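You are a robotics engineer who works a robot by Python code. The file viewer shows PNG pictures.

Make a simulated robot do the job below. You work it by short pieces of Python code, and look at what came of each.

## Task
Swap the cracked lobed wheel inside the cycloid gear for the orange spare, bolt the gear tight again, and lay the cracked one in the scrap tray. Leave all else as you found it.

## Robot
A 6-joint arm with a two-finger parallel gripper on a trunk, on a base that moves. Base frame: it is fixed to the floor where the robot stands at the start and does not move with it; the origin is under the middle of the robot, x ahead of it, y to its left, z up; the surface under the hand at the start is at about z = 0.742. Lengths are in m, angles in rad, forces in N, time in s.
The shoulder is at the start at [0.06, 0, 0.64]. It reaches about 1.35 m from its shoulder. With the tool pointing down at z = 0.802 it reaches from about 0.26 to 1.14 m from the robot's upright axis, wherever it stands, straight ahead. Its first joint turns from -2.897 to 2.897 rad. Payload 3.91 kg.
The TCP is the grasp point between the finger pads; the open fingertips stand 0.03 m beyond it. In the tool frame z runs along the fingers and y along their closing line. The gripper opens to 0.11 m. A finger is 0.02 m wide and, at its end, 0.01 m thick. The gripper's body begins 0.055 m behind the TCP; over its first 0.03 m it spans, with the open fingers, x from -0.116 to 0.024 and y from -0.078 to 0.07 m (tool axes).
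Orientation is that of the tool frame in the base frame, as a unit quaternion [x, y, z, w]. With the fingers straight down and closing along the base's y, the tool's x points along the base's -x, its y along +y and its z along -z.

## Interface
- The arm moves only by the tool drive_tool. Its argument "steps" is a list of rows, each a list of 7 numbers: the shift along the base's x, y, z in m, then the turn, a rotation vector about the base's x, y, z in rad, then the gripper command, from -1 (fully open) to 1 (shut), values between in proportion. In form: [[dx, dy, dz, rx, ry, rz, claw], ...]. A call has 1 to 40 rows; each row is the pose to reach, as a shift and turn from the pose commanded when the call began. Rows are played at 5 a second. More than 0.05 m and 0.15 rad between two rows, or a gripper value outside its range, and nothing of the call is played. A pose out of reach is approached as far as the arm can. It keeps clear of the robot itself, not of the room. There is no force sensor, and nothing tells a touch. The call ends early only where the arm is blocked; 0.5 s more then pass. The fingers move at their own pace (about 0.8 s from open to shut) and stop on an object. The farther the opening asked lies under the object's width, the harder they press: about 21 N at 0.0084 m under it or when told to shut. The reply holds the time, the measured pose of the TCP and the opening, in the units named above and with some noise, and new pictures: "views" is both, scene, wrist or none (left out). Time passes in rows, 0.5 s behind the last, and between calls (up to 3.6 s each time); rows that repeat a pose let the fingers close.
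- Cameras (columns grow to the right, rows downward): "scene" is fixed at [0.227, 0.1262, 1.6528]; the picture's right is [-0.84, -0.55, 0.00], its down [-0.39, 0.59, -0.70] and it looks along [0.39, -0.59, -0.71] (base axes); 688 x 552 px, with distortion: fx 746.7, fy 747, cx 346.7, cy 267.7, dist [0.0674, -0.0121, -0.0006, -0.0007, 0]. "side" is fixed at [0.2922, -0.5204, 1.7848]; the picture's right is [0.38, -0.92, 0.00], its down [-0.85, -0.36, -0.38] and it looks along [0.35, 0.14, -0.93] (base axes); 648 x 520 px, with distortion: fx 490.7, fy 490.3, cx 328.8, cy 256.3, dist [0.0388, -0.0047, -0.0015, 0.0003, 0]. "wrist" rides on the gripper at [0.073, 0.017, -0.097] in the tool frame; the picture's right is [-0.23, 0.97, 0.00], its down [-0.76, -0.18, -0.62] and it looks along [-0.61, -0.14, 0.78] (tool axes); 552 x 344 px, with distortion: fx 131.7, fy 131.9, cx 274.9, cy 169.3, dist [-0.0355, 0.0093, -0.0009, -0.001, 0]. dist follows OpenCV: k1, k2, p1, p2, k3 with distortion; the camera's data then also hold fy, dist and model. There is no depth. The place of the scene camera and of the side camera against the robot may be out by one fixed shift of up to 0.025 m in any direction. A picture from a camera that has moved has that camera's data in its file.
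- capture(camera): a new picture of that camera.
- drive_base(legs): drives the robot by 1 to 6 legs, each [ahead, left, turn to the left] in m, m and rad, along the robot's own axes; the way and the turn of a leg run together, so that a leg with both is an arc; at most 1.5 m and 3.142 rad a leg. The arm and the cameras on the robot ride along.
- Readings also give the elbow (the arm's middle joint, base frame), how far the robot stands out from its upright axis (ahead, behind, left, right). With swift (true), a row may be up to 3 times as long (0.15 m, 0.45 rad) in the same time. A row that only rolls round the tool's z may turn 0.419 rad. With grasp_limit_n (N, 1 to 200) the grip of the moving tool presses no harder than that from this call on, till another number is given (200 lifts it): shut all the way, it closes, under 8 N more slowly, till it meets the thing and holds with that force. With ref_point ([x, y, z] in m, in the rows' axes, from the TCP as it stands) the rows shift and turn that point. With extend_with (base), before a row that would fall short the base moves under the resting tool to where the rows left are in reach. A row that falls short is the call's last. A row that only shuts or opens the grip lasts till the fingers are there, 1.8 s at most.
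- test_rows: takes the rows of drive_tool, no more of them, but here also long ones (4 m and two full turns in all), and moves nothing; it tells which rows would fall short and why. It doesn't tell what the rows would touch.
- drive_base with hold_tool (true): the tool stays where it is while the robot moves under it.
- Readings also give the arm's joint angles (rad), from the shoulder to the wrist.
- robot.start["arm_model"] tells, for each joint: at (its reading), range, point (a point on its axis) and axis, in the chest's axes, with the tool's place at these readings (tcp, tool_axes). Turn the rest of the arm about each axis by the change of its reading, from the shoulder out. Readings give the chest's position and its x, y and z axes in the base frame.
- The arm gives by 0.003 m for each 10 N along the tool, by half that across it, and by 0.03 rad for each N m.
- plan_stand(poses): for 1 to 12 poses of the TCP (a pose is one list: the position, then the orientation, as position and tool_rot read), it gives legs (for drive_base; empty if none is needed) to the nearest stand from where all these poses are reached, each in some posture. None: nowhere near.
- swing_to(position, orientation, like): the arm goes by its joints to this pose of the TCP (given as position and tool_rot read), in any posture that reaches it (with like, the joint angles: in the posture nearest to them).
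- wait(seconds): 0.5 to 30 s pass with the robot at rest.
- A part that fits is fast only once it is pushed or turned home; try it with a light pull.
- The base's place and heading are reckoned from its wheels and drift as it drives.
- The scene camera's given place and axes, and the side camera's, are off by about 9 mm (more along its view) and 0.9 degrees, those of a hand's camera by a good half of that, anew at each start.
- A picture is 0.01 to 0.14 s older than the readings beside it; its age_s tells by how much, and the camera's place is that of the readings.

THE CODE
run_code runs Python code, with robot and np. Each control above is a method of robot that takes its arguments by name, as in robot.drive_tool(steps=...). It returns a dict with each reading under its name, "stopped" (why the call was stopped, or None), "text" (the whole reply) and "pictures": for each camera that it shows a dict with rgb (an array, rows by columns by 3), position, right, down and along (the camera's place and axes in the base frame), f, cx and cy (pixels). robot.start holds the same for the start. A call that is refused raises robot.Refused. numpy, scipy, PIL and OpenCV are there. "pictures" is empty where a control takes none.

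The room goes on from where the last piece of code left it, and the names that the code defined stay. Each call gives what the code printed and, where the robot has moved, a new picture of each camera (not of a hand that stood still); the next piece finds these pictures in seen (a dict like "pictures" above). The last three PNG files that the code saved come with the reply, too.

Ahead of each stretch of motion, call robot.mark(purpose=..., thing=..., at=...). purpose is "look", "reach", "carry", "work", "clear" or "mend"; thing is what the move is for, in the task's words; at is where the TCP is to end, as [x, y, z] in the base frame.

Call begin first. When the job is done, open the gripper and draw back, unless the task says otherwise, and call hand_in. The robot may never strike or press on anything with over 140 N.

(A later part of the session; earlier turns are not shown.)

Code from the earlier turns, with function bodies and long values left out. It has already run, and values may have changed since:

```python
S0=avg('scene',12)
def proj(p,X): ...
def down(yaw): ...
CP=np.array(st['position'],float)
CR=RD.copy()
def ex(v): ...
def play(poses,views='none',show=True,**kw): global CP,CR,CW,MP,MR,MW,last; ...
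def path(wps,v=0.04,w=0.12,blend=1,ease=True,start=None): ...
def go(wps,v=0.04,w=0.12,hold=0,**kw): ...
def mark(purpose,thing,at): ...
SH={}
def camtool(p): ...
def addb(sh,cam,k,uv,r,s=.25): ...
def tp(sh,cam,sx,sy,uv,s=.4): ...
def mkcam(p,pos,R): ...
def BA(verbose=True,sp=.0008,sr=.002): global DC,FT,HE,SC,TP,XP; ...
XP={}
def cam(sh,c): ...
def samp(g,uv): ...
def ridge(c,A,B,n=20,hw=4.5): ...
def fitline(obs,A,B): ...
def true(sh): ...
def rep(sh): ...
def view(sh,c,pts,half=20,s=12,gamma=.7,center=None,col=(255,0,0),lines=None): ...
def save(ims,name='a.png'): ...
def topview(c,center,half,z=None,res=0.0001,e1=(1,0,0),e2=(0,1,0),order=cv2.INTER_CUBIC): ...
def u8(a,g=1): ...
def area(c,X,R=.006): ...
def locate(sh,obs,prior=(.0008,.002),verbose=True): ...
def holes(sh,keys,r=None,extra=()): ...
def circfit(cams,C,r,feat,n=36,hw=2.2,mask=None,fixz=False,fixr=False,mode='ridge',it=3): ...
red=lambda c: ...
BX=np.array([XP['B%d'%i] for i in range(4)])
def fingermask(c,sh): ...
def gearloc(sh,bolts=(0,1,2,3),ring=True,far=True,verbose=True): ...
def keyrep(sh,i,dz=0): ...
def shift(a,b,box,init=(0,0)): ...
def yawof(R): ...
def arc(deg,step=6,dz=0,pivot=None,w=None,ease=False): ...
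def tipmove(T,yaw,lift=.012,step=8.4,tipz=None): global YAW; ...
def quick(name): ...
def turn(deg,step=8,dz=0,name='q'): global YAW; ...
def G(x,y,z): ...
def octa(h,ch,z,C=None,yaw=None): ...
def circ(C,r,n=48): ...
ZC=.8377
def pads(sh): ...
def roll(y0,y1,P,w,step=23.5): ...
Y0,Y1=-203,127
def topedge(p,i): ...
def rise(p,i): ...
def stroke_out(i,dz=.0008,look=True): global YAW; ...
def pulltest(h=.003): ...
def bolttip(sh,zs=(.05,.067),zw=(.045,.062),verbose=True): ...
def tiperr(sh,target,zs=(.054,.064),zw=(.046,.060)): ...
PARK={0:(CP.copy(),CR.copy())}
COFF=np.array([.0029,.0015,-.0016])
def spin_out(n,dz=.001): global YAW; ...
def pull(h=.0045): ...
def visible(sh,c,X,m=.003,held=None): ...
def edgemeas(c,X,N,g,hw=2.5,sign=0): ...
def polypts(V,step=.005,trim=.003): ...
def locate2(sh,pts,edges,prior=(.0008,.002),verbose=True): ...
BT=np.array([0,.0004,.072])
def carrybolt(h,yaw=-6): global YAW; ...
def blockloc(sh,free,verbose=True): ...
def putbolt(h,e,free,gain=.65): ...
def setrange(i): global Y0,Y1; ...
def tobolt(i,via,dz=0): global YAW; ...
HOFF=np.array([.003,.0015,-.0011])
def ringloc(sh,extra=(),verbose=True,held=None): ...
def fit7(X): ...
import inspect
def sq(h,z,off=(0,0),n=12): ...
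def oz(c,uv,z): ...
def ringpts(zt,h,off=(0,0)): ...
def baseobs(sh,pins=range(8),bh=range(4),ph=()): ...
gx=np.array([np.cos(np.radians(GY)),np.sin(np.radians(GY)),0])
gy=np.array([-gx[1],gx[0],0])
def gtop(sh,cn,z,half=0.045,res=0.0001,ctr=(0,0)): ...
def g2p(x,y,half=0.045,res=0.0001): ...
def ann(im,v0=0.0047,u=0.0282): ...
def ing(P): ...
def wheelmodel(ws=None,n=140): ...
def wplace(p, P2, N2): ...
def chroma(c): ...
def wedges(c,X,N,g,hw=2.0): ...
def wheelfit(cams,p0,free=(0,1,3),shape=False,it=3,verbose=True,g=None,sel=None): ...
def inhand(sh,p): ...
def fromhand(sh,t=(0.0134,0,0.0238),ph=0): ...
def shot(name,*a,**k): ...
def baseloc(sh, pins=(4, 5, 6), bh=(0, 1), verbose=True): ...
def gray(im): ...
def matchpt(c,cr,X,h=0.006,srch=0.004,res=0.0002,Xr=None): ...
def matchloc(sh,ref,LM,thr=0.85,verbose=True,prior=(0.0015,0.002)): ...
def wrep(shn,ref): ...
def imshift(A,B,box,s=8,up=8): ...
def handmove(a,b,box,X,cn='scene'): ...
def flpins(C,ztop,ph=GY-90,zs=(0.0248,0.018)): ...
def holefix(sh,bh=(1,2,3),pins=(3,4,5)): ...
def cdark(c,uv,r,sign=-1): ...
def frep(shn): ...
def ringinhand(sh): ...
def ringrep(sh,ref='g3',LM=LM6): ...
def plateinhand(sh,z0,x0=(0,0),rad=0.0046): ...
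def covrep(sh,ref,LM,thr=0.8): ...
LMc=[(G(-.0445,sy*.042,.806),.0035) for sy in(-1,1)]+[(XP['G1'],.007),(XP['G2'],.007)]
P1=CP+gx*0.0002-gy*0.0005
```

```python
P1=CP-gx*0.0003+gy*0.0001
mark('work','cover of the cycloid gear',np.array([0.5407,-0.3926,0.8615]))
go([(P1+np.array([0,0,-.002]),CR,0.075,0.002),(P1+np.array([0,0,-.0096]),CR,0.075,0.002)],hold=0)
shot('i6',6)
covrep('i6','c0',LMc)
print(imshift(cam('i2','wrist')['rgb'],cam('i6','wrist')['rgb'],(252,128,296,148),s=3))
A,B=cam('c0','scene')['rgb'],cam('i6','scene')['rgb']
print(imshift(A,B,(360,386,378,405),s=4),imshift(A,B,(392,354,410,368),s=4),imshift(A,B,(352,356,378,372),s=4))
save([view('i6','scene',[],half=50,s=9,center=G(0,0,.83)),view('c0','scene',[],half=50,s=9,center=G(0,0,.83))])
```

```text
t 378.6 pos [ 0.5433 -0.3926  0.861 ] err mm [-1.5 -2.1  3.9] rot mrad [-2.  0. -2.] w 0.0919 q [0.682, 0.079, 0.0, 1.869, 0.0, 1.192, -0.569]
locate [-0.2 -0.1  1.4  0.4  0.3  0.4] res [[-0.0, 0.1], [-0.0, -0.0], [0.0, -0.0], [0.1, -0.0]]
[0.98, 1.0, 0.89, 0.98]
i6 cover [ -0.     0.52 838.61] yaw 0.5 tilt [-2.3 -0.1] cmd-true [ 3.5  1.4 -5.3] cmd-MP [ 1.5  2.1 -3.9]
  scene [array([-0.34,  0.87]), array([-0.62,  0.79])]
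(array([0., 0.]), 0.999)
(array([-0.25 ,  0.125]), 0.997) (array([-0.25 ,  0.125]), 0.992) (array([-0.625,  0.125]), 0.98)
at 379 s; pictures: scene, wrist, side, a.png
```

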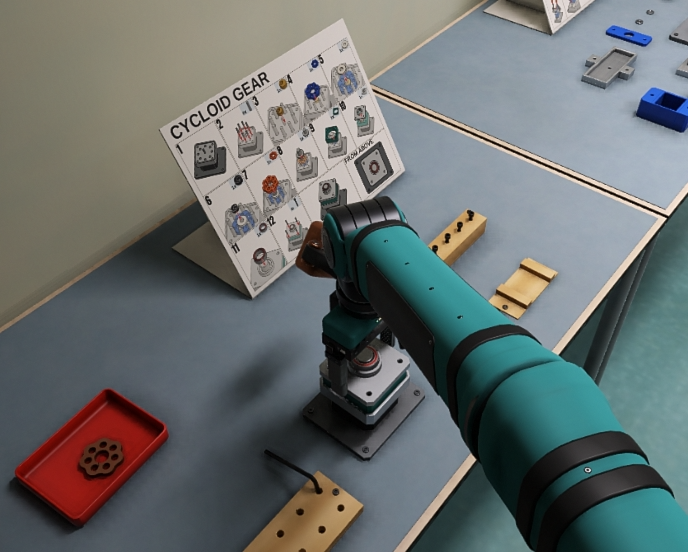

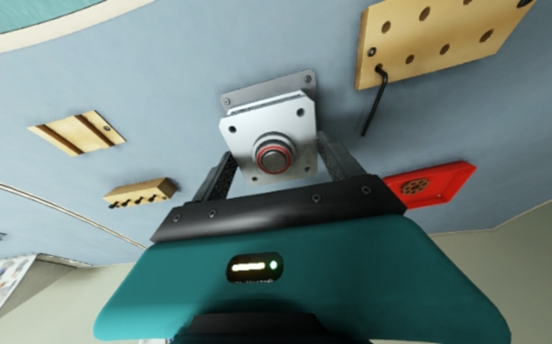

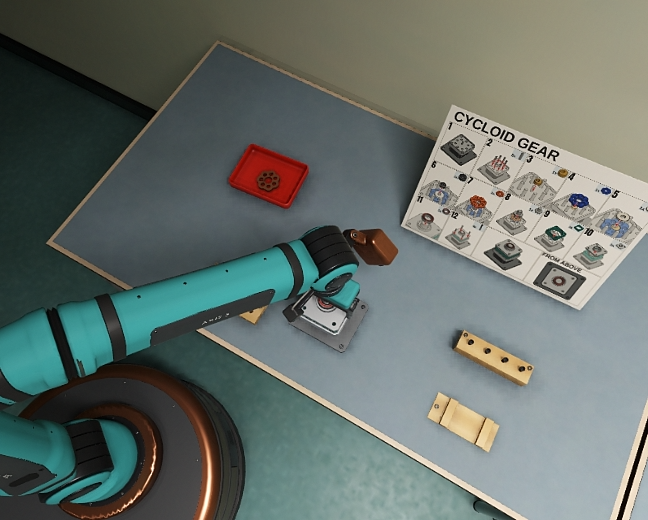

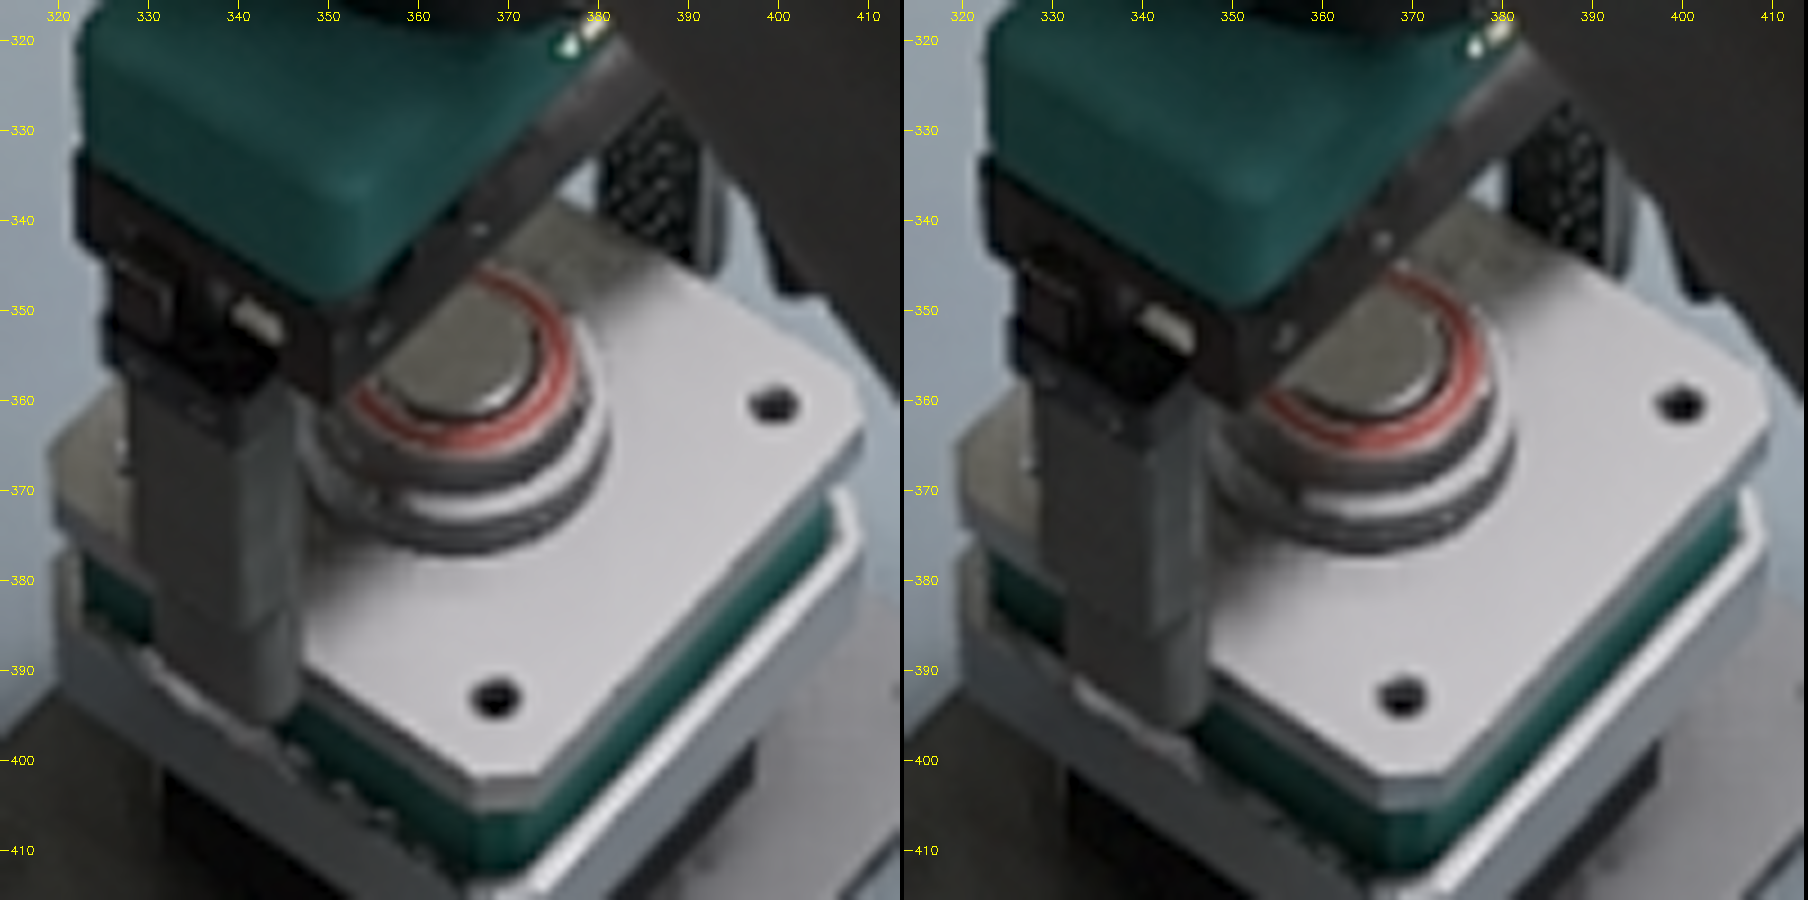

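```python
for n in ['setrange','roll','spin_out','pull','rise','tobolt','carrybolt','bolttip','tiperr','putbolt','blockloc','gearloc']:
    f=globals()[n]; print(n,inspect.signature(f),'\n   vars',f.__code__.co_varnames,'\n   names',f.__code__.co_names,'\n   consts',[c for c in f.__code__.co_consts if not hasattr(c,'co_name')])
print(PARK,BT,HOFF,Y0,Y1)
for n in SH: print(n,round(SH[n]['t']),np.round(SH[n]['CP'],4),round(SH[n]['MW'],4),round(np.degrees(np.arctan2(-SH[n]['CR'][1,0],-SH[n]['CR'][0,0]))),[k for k in('wrist','scene','side') if k in SH[n]],n in TP) if SH[n]['t']<300 else None
```

```text
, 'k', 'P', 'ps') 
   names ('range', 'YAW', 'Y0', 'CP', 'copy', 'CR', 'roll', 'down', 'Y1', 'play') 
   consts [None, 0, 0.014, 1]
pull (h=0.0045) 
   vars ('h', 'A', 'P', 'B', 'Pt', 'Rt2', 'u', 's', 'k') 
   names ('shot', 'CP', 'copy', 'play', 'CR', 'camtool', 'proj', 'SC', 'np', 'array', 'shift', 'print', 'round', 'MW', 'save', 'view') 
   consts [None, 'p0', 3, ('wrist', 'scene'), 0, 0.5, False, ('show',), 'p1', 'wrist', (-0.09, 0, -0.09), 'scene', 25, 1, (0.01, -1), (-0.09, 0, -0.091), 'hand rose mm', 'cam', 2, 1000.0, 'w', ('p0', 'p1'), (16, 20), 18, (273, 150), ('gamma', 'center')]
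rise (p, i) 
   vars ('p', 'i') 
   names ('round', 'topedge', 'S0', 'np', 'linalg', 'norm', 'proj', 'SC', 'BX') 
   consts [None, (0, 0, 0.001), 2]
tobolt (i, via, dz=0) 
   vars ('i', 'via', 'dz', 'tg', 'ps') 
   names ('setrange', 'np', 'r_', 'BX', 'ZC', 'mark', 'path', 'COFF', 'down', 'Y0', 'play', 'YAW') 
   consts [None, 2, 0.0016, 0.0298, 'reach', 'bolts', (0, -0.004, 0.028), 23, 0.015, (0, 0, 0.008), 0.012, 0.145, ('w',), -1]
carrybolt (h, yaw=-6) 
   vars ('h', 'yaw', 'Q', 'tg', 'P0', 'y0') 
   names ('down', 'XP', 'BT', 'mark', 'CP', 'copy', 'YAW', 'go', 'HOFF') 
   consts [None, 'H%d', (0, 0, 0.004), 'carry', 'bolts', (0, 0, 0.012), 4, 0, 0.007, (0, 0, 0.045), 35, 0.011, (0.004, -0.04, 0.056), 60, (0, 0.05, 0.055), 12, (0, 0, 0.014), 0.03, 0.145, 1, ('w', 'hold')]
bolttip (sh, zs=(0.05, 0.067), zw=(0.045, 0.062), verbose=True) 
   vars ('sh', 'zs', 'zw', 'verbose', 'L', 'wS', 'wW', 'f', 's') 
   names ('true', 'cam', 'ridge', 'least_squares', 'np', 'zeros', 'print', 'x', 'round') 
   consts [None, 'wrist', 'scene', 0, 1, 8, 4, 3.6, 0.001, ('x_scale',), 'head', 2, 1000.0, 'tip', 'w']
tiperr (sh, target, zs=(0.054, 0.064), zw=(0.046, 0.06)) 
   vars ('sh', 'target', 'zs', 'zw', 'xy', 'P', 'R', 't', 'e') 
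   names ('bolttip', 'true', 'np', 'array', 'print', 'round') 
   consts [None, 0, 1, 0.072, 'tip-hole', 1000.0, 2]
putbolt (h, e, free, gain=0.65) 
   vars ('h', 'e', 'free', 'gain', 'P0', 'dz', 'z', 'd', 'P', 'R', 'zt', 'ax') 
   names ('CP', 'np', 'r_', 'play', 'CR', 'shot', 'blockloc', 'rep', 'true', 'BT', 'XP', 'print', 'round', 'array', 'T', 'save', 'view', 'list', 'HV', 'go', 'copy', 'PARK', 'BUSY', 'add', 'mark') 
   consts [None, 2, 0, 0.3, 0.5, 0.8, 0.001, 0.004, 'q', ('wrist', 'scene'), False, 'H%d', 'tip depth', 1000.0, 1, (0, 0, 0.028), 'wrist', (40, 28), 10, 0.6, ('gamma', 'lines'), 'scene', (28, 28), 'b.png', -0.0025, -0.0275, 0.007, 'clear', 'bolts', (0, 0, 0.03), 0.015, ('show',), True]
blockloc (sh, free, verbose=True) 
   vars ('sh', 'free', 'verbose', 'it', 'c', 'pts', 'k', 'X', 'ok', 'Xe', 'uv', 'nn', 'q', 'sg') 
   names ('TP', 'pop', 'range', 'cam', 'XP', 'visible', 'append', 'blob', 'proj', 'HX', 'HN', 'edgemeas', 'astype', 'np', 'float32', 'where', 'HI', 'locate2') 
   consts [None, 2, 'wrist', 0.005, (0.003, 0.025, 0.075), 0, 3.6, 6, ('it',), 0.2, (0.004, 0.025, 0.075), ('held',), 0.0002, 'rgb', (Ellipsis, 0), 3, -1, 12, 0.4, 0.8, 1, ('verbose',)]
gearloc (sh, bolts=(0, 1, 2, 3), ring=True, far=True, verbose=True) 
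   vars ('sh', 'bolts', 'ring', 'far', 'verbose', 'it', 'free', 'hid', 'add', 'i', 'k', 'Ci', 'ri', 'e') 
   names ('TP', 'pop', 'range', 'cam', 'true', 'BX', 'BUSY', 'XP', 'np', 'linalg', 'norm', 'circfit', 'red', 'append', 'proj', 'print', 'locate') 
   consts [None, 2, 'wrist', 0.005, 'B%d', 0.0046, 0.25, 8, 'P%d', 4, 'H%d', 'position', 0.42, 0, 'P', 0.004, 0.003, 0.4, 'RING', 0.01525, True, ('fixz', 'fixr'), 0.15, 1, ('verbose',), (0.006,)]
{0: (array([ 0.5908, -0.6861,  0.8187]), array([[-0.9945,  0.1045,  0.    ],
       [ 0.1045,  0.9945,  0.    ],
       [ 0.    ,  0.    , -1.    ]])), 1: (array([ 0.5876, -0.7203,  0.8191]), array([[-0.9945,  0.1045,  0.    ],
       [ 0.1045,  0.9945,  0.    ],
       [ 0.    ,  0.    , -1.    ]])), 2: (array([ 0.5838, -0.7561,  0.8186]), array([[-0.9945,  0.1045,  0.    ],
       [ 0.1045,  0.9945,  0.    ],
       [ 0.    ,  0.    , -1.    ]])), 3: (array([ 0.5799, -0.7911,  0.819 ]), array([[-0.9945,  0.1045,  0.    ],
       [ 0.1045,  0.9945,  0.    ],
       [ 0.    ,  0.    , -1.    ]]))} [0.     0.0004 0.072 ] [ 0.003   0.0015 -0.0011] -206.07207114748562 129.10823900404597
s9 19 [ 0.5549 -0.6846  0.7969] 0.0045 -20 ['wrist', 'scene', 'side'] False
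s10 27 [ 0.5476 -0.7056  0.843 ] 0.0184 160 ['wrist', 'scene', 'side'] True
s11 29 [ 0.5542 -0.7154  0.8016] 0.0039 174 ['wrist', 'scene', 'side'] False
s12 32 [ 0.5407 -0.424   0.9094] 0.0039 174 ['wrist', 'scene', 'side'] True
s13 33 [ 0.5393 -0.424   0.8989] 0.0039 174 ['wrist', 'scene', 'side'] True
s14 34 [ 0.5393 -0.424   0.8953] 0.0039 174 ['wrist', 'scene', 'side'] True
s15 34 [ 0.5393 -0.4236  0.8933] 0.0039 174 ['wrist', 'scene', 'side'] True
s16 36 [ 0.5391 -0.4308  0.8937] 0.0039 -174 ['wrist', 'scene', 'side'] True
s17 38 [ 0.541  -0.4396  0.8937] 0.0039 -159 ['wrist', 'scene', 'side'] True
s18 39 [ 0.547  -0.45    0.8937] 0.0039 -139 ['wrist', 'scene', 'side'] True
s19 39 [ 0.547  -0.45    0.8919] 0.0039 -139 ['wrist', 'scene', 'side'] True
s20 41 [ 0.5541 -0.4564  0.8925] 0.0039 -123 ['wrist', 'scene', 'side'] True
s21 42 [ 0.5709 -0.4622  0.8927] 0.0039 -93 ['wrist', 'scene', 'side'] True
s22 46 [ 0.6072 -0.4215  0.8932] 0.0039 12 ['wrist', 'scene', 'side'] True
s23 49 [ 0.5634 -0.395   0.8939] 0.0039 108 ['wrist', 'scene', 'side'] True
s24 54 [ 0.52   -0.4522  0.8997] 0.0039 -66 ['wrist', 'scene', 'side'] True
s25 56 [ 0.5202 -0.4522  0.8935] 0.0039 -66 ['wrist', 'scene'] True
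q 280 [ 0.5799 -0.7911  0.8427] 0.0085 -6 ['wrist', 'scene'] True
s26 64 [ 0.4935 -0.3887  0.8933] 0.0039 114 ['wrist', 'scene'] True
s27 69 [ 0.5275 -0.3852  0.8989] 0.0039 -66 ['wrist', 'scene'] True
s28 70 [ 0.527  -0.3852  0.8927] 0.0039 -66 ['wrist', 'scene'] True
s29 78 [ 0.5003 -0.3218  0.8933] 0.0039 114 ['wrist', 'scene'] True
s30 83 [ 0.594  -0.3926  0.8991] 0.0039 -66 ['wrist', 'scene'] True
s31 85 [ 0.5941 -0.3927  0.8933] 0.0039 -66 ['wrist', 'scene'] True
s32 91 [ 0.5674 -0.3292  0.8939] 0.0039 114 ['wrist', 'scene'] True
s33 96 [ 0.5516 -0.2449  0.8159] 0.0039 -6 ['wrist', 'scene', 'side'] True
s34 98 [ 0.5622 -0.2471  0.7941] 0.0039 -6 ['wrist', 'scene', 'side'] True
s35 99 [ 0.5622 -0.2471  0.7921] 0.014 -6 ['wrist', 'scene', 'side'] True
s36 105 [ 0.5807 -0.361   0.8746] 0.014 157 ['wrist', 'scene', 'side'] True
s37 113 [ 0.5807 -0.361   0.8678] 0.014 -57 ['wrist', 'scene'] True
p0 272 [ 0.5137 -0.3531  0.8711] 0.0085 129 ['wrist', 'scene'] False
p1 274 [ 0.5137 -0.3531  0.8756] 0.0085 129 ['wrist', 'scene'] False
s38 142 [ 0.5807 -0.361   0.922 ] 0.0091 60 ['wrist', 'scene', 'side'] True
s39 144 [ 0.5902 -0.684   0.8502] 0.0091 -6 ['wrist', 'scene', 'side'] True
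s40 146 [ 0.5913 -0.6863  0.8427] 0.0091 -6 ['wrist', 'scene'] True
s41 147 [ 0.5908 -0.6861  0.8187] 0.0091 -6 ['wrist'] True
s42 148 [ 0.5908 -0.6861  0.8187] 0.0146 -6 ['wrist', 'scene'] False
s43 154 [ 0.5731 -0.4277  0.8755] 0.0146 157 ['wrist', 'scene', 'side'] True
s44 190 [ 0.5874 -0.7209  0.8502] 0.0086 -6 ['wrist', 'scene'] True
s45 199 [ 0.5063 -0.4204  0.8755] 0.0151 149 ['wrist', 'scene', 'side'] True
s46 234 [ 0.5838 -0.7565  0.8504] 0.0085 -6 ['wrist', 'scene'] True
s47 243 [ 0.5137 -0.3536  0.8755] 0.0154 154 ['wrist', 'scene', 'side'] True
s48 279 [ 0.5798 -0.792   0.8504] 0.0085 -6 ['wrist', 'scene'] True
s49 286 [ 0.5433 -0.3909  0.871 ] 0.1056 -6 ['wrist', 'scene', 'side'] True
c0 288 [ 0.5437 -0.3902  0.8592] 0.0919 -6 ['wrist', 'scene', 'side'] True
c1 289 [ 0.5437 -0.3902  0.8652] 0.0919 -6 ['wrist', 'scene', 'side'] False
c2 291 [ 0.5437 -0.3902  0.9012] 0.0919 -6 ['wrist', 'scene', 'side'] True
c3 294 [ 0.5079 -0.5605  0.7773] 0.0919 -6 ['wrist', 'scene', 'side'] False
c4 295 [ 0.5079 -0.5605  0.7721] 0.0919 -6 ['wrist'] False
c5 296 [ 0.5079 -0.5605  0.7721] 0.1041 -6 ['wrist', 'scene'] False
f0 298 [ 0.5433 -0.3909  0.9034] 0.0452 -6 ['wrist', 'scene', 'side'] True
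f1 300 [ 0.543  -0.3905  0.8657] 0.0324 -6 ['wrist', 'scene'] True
at 379 s; pictures: none, as the robot has not moved
```

```python
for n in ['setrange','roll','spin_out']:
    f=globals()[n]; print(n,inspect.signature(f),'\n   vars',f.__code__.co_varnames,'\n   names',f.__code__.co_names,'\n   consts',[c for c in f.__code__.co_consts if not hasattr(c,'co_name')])
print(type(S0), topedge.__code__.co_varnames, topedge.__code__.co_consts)
HH=np.array([np.r_[XP['H%d'%h][:2],0.789] for h in range(4)])
pts=list(HH)+[XP['H%d'%h] for h in range(4)]
save([view('i6','scene',pts,half=32,s=10,center=HH.mean(0)),view('i6','side',pts,half=36,s=9,center=HH.mean(0)),view('g0','wrist',pts,half=55,s=6,center=HH.mean(0))])
```

```text
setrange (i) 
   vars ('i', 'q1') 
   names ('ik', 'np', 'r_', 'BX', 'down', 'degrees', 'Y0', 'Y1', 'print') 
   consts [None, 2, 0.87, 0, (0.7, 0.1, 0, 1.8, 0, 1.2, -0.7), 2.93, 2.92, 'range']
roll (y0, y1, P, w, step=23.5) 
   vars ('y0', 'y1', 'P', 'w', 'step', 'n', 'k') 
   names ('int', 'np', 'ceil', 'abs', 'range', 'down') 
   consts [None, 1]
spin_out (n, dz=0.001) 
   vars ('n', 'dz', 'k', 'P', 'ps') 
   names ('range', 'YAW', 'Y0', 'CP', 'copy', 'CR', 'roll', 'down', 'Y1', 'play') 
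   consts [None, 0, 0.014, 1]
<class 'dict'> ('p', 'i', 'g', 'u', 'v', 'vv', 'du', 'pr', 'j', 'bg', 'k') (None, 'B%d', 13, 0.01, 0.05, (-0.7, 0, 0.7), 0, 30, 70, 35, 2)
at 379 s; pictures: a.png
```

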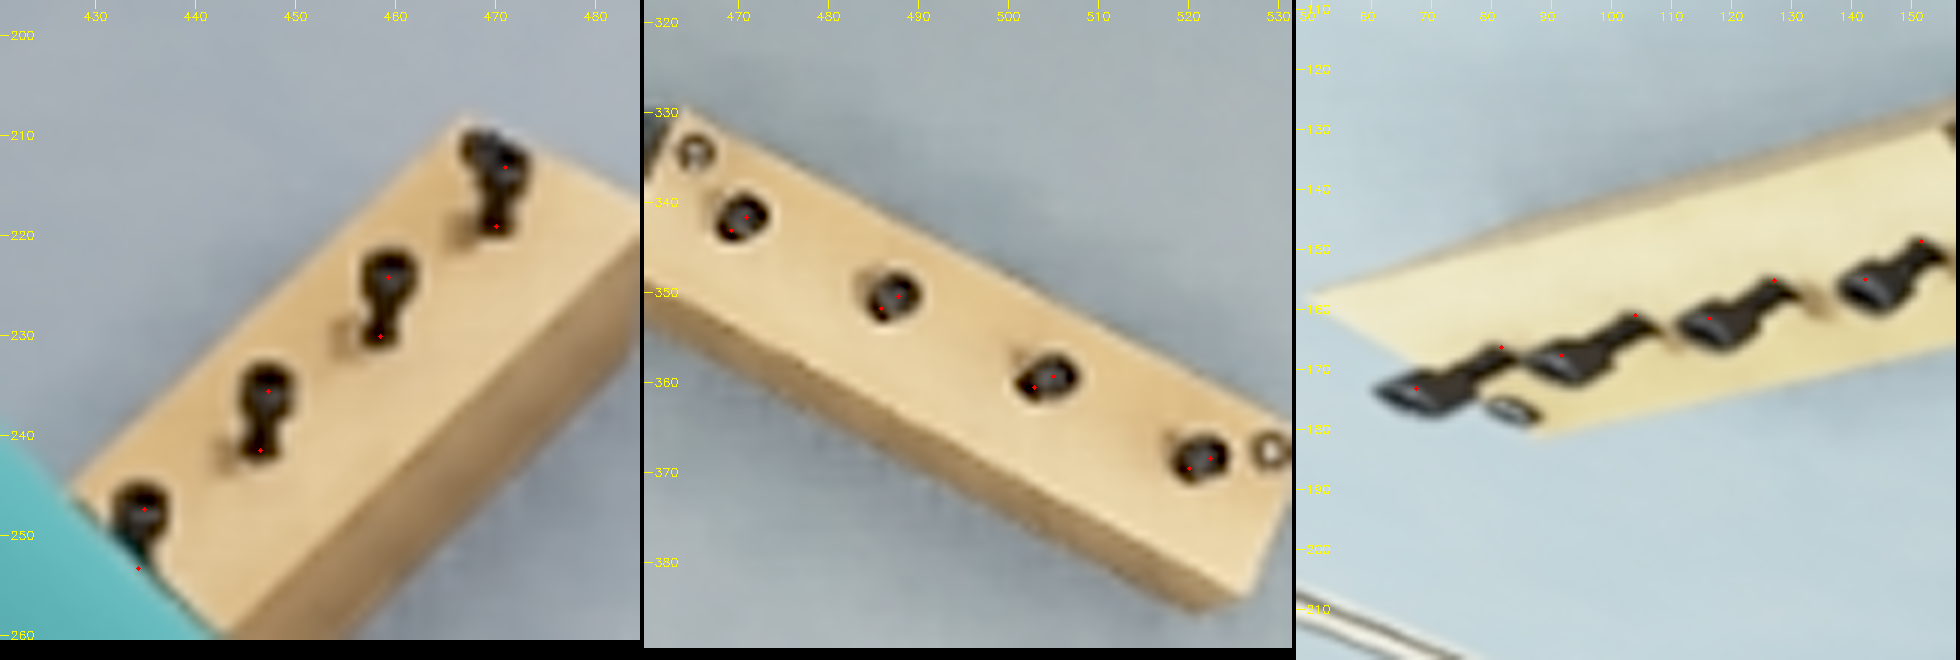

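```python
mark('clear','cover of the cycloid gear',CP+np.array([0,0,.035]))
P1=CP+np.array([0,0,.0028])
play([(P1,CR,0.075),(P1,CR,0.104)],show=False)
YAW=-6
Q6=down(-6)
T=np.r_[XP['H0'][:2],0.8158]
mark('reach','bolts',T)
go([(P1+np.array([0,0,.032]),Q6,0.104,0.025),
    (P1+np.array([0.008,-.05,.04]),Q6,0.08,0.04),
    (T+HOFF+np.array([-.005,.04,.045]),Q6,0.022,0.045),
    (T+HOFF+np.array([0,0,.011]),Q6,0.018,0.015)],hold=1)
shot('b0',5)
blockloc('b0',[])
print(true('b0')[0])
pts=list(HH+[0,0,.0025])+[XP['H%d'%h] for h in range(4)]
save([view('b0','wrist',pts,half=45,s=10,center=HH[0]),view('s42','wrist',pts,half=45,s=10,center=HH[0])])
# the closed gear, seen whole by the fixed cameras
c=cam('b0','scene')
for cn in ['scene','side']:
    c=cam('b0',cn)
    print(cn,[np.round((ing(oz(c,cdark(c,np.ravel(proj(c,np.r_[BX[i][:2],ZC])),3.2 if cn=='scene' else 2.4),ZC))-ing(BX[i]))[:2]*1e3,2) for i in range(4)])
save([view('b0','scene',[np.r_[b[:2],ZC] for b in BX],half=55,s=8,center=G(0,0,.83)),view('b0','side',[np.r_[b[:2],ZC] for b in BX],half=40,s=11,center=G(0,0,.83))],'b.png')
```

```text
t 382.2 pos [ 0.5899 -0.6856  0.8273] err mm [-1.6 -1.5  1.6] rot mrad [ 2.  6. -1.] w 0.0187 q [0.913, 0.496, 0.0, 1.347, -0.003, 1.299, -0.808]
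locate [-1.3 -0.4 -0.3 -0.2  0.1  0.9] n 0 [51] rms 0.31
[ 0.5888 -0.6867  0.8269]
scene [array([0.03, 0.62]), array([0.21, 0.67]), array([-0.07,  0.45]), array([-0.14,  0.72])]
side [array([0.24, 0.3 ]), array([12.11, 11.21]), array([0.  , 0.23]), array([0.03, 0.43])]
at 382 s; pictures: scene, wrist, side, a.png, b.png
```

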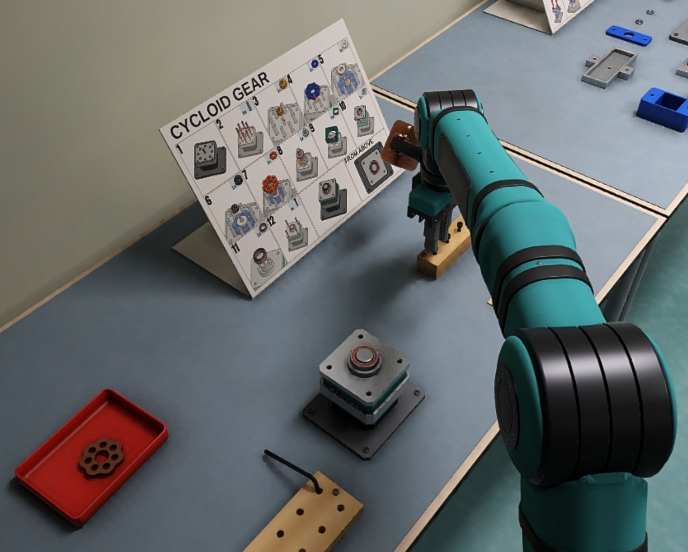

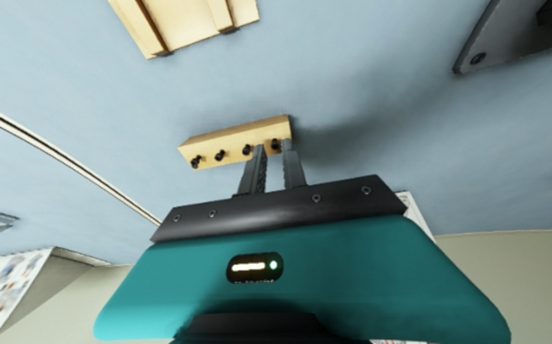

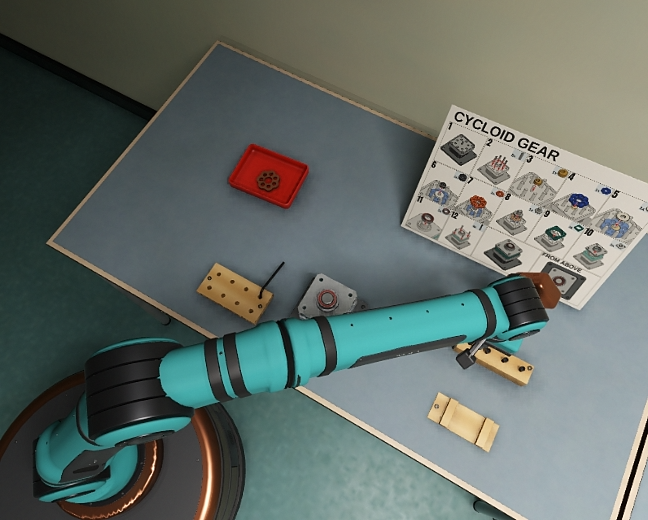

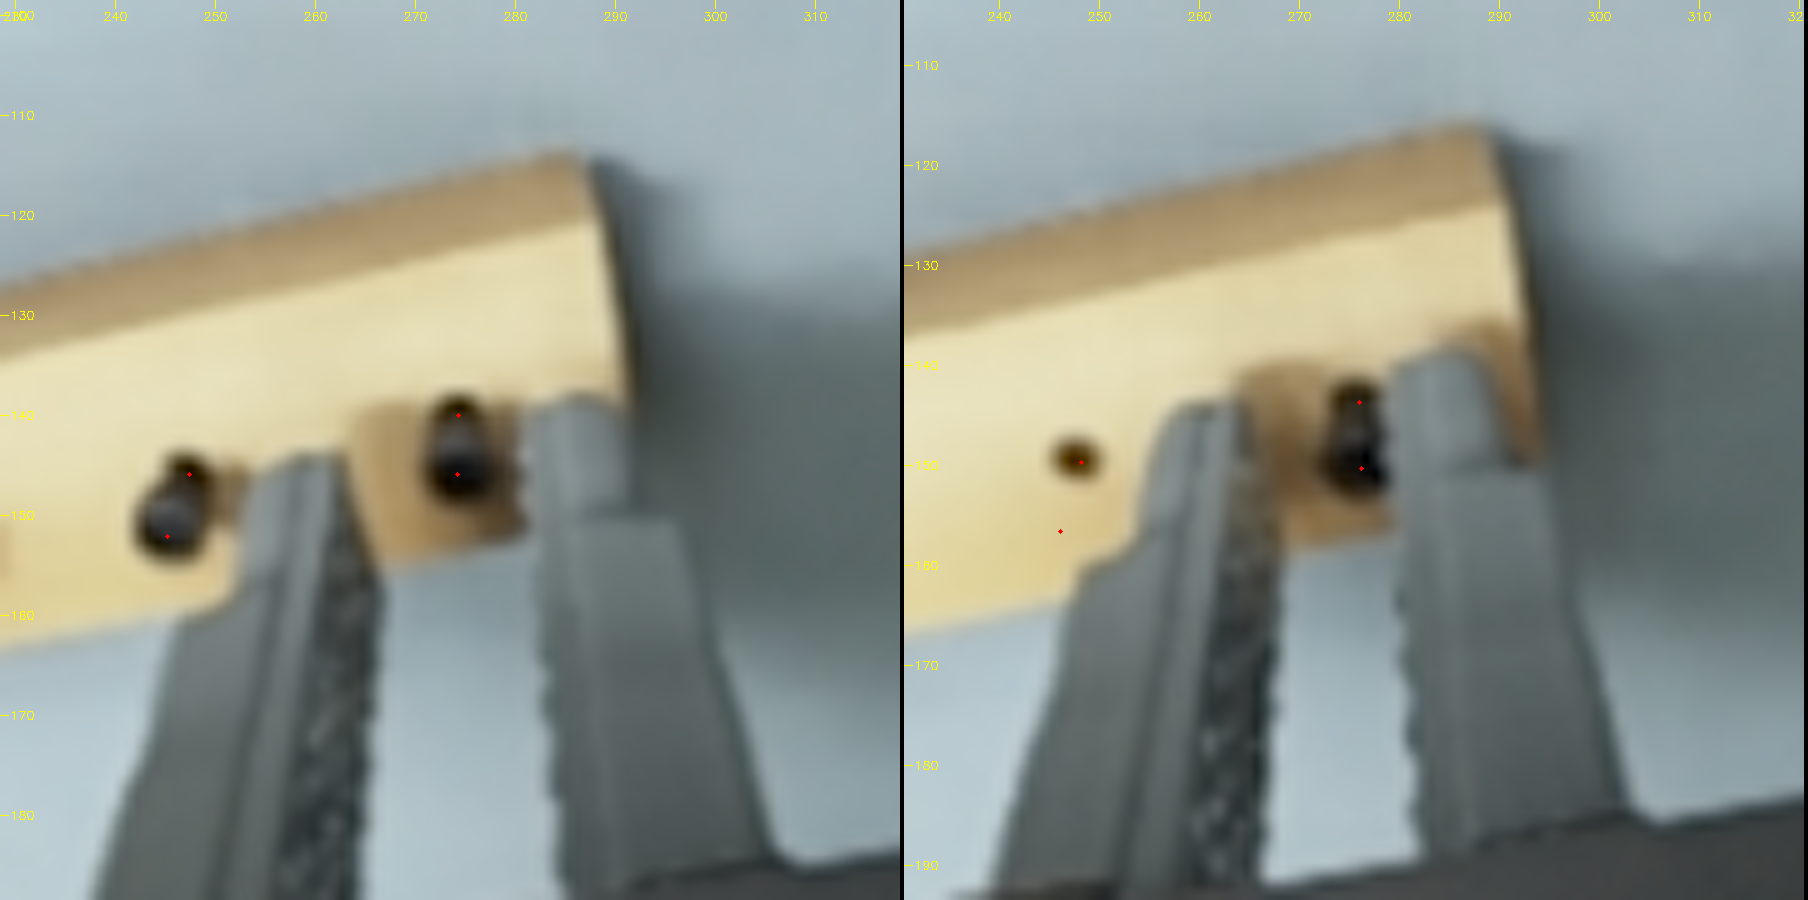

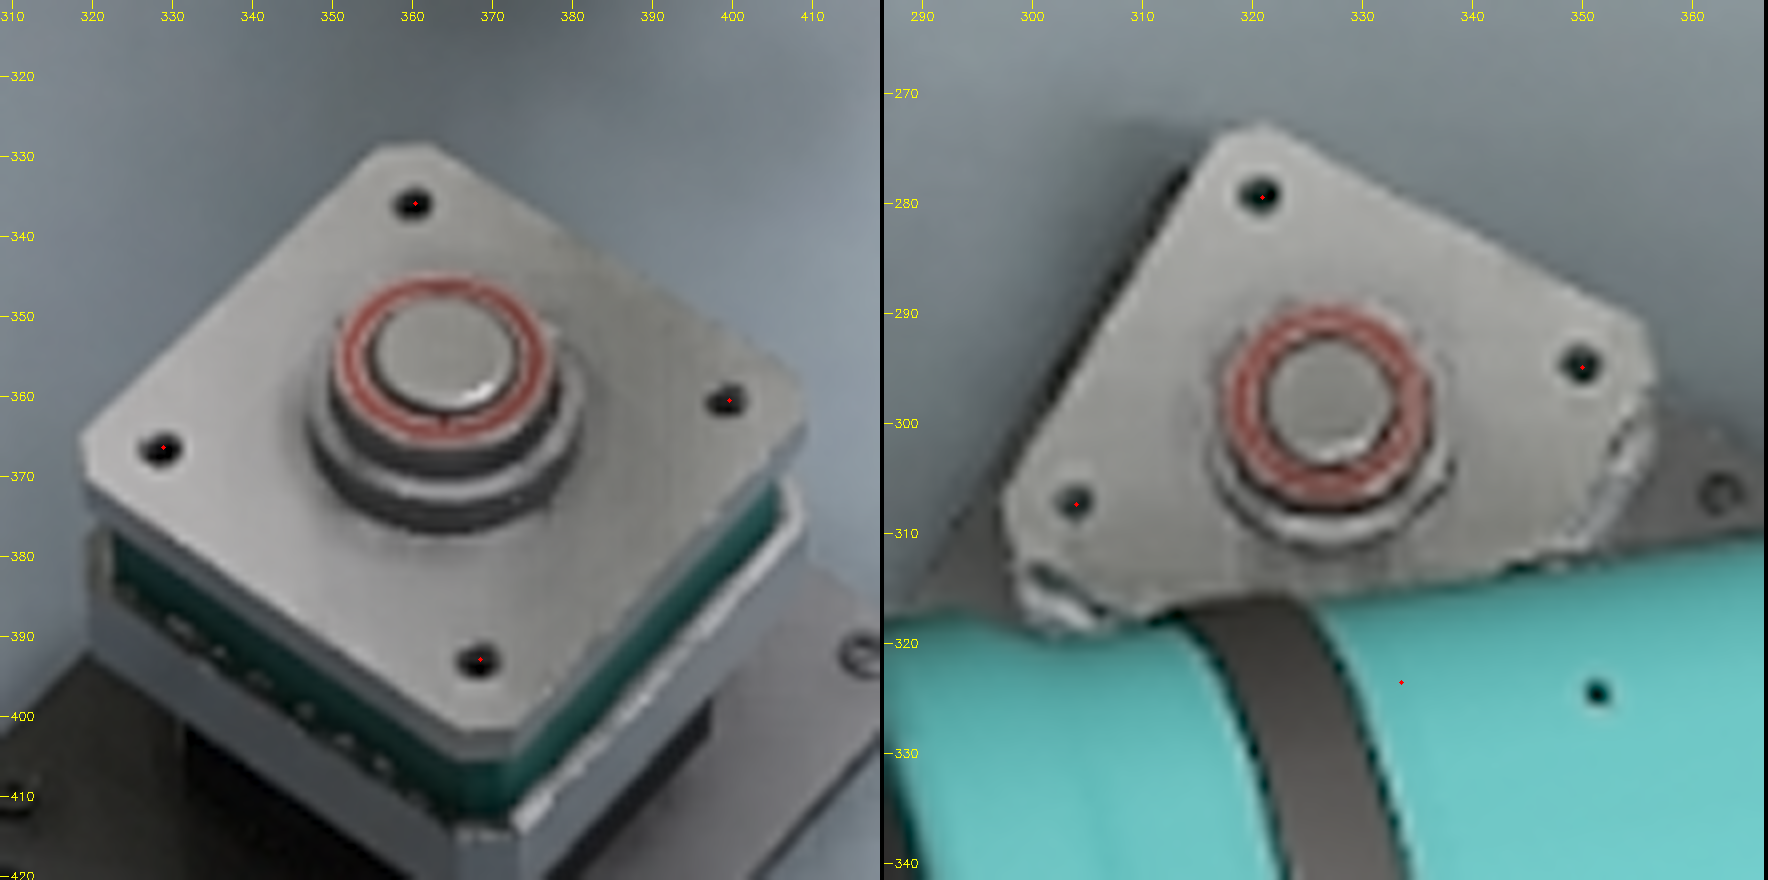

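```python
def pickbolt(sh,h):
    d=np.r_[XP['H%d'%h][:2],0.8160]-true(sh)[0]; d[:2]*=0.7
    P1=CP+d
    go([(P1+np.array([0,0,.005]),CR,0.016,0.006),(P1,CR,0.015,0.005)],show=False)
    play([(P1,CR,0.0),(P1,CR,0.0)])
    return P1
P1=pickbolt('b0',0)
shot('b1',3,('wrist',))
if 0.0075<MW<0.0098:
    mark('carry','bolts',np.r_[BX[0][:2],0.877])
    go([(P1+np.array([0,0,.012]),CR,0.0,0.008),(P1+np.array([0,0,.04]),CR,0.0,0.015)],hold=0)
    shot('b2',5,('wrist','scene'))
    print(bolttip('b2'))
    P,R=true('b2')
    save([view('b1','wrist',[],half=30,s=10,center=true('b1')[0]-[0,0,.035]),view('b2','wrist',[P+R@np.array([0,0,z]) for z in(.0245,.0695)],half=30,s=10,center=P-[0,0,.04]),view('b2','scene',[P+R@np.array([0,0,z]) for z in(.0245,.0695)],half=22,s=14,center=P-[0,0,.05])])
```

```text
t 383.8 pos [ 0.5877 -0.684   0.8152] err mm [-3.5 -0.6  0.4] rot mrad [2. 2. 1.] w 0.009 q [0.915, 0.496, 0.0, 1.367, 0.003, 1.276, -0.81]
t 385.3 pos [ 0.5879 -0.6829  0.8556] err mm [-3.3  0.5  0.8] rot mrad [2. 2. 1.] w 0.009 q [0.915, 0.482, 0.0, 1.316, 0.003, 1.34, -0.81]
Traceback (most recent call last):
  File "code137", line 13, in <module>
    print(bolttip('b2'))
          ~~~~~~~^^^^^^
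  File "code61", line 3, in bolttip
    uS,wS=ridge(cs_,L(zs[0]),L(zs[1]),8,4); uW,wW=ridge(cw,L(zw[0]),L(zw[1]),8,3.6)
          ~~~~~^^^^^^^^^^^^^^^^^^^^^^^^^^^
  File "code14", line 15, in ridge
    g=gray(c); uv=proj(c,np.linspace(A,B,n)); t=uv[-1]-uv[0]; t/=np.linalg.norm(t); nn=np.array([-t[1],t[0]]); out=[];wd=[]
  File "code108", line 1, in gray
    def gray(im): return (im[...,:3].astype(np.float32)@np.array([.3,.5,.2],np.float32))
                          ~~^^^^^^^^
KeyError: (Ellipsis, slice(None, 3, None))
at 385 s; pictures: scene, wrist, side
```

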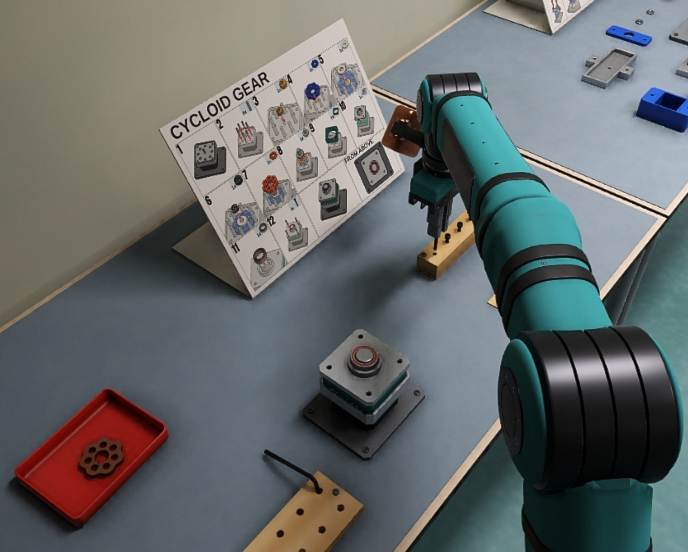

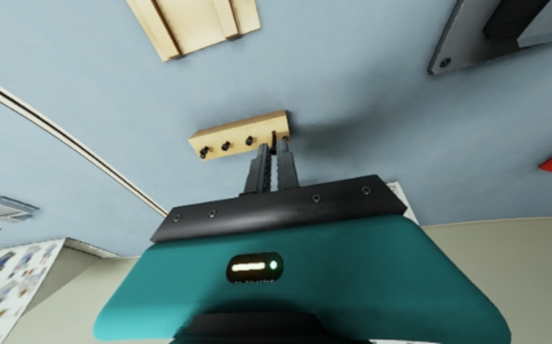

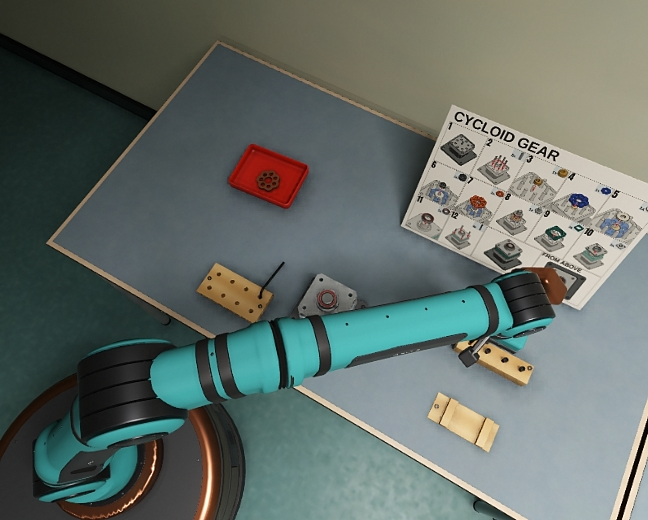

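```python
def gray(im):
    if isinstance(im,dict): im=im['rgb']
    return (im[...,:3].astype(np.float32)@np.array([.3,.5,.2],np.float32))
blockloc('b2',[])
print(bolttip('b2'))
P,R=true('b2')
save([view('b1','wrist',[],half=30,s=10,center=true('b1')[0]-[0,0,.035]),view('b2','wrist',[P+R@np.array([0,0,z]) for z in(.0245,.0695)],half=30,s=10,center=P-[0,0,.04]),view('b2','scene',[P+R@np.array([0,0,z]) for z in(.0245,.0695)],half=22,s=14,center=P-[0,0,.05])],'b.png')
CH=[np.r_[(BX[i]+gy*0.0003)[:2],ZC] for i in range(4)]
BL=0.0695
A=CH[0]+np.array([0,0,BL+0.004])+COFF
go([(CP+np.array([-.002,0.02,.045]),CR,0.0,0.03),(A+np.array([0.003,-.07,.018]),CR,0.0,0.045),(A+np.array([0,0,.008]),CR,0.0,0.025),(A,CR,0.0,0.006)],hold=1)
shot('b3',6,('wrist','scene'))
LMb=[(XP['G1'],.007),(XP['G2'],.007)]
gearloc('b3',bolts=())
print(true('b3')[0]); print(tiperr('b3',CH[0]))
P,R=true('b3')
save([view('b3','wrist',[P+R@np.array([0,0,z]) for z in(.0245,BL)]+CH,half=40,s=12,center=P-[0,0,.06]),view('b3','scene',[P+R@np.array([0,0,z]) for z in(.0245,BL)]+CH,half=26,s=18,center=P-[0,0,.055])])
```

```text
locate [-0.1 -0.6 -0.3 -0.2 -0.   0.9] n 0 [58] rms 0.3
head [-0.4395  0.0424] tip [-0.9258  0.4376] w 3.5 4.4
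[-0.0009  0.0004]
t 387.9 pos [ 0.5709 -0.4281  0.9103] err mm [-2.3 -0.7  0.7] rot mrad [4. 2. 1.] w 0.009 q [0.698, 0.129, 0.0, 1.714, 0.003, 1.297, -0.593]
['P1', 'P2', 'RING']
locate [-1.  -0.6  0.4  2.7 -0.4 -1.8] res [[0.2, 0.4], [0.3, 0.1], [-0.1, -0.1]]
[ 0.5684 -0.429   0.911 ]
head [-1.2215  0.0084] tip [-2.8466 -0.0131] w 4.4 4.4
tip-hole [ 0.89 -0.06  1.3 ]
[ 0.0009 -0.0001  0.0013]
at 388 s; pictures: scene, wrist, side, b.png, a.png
```

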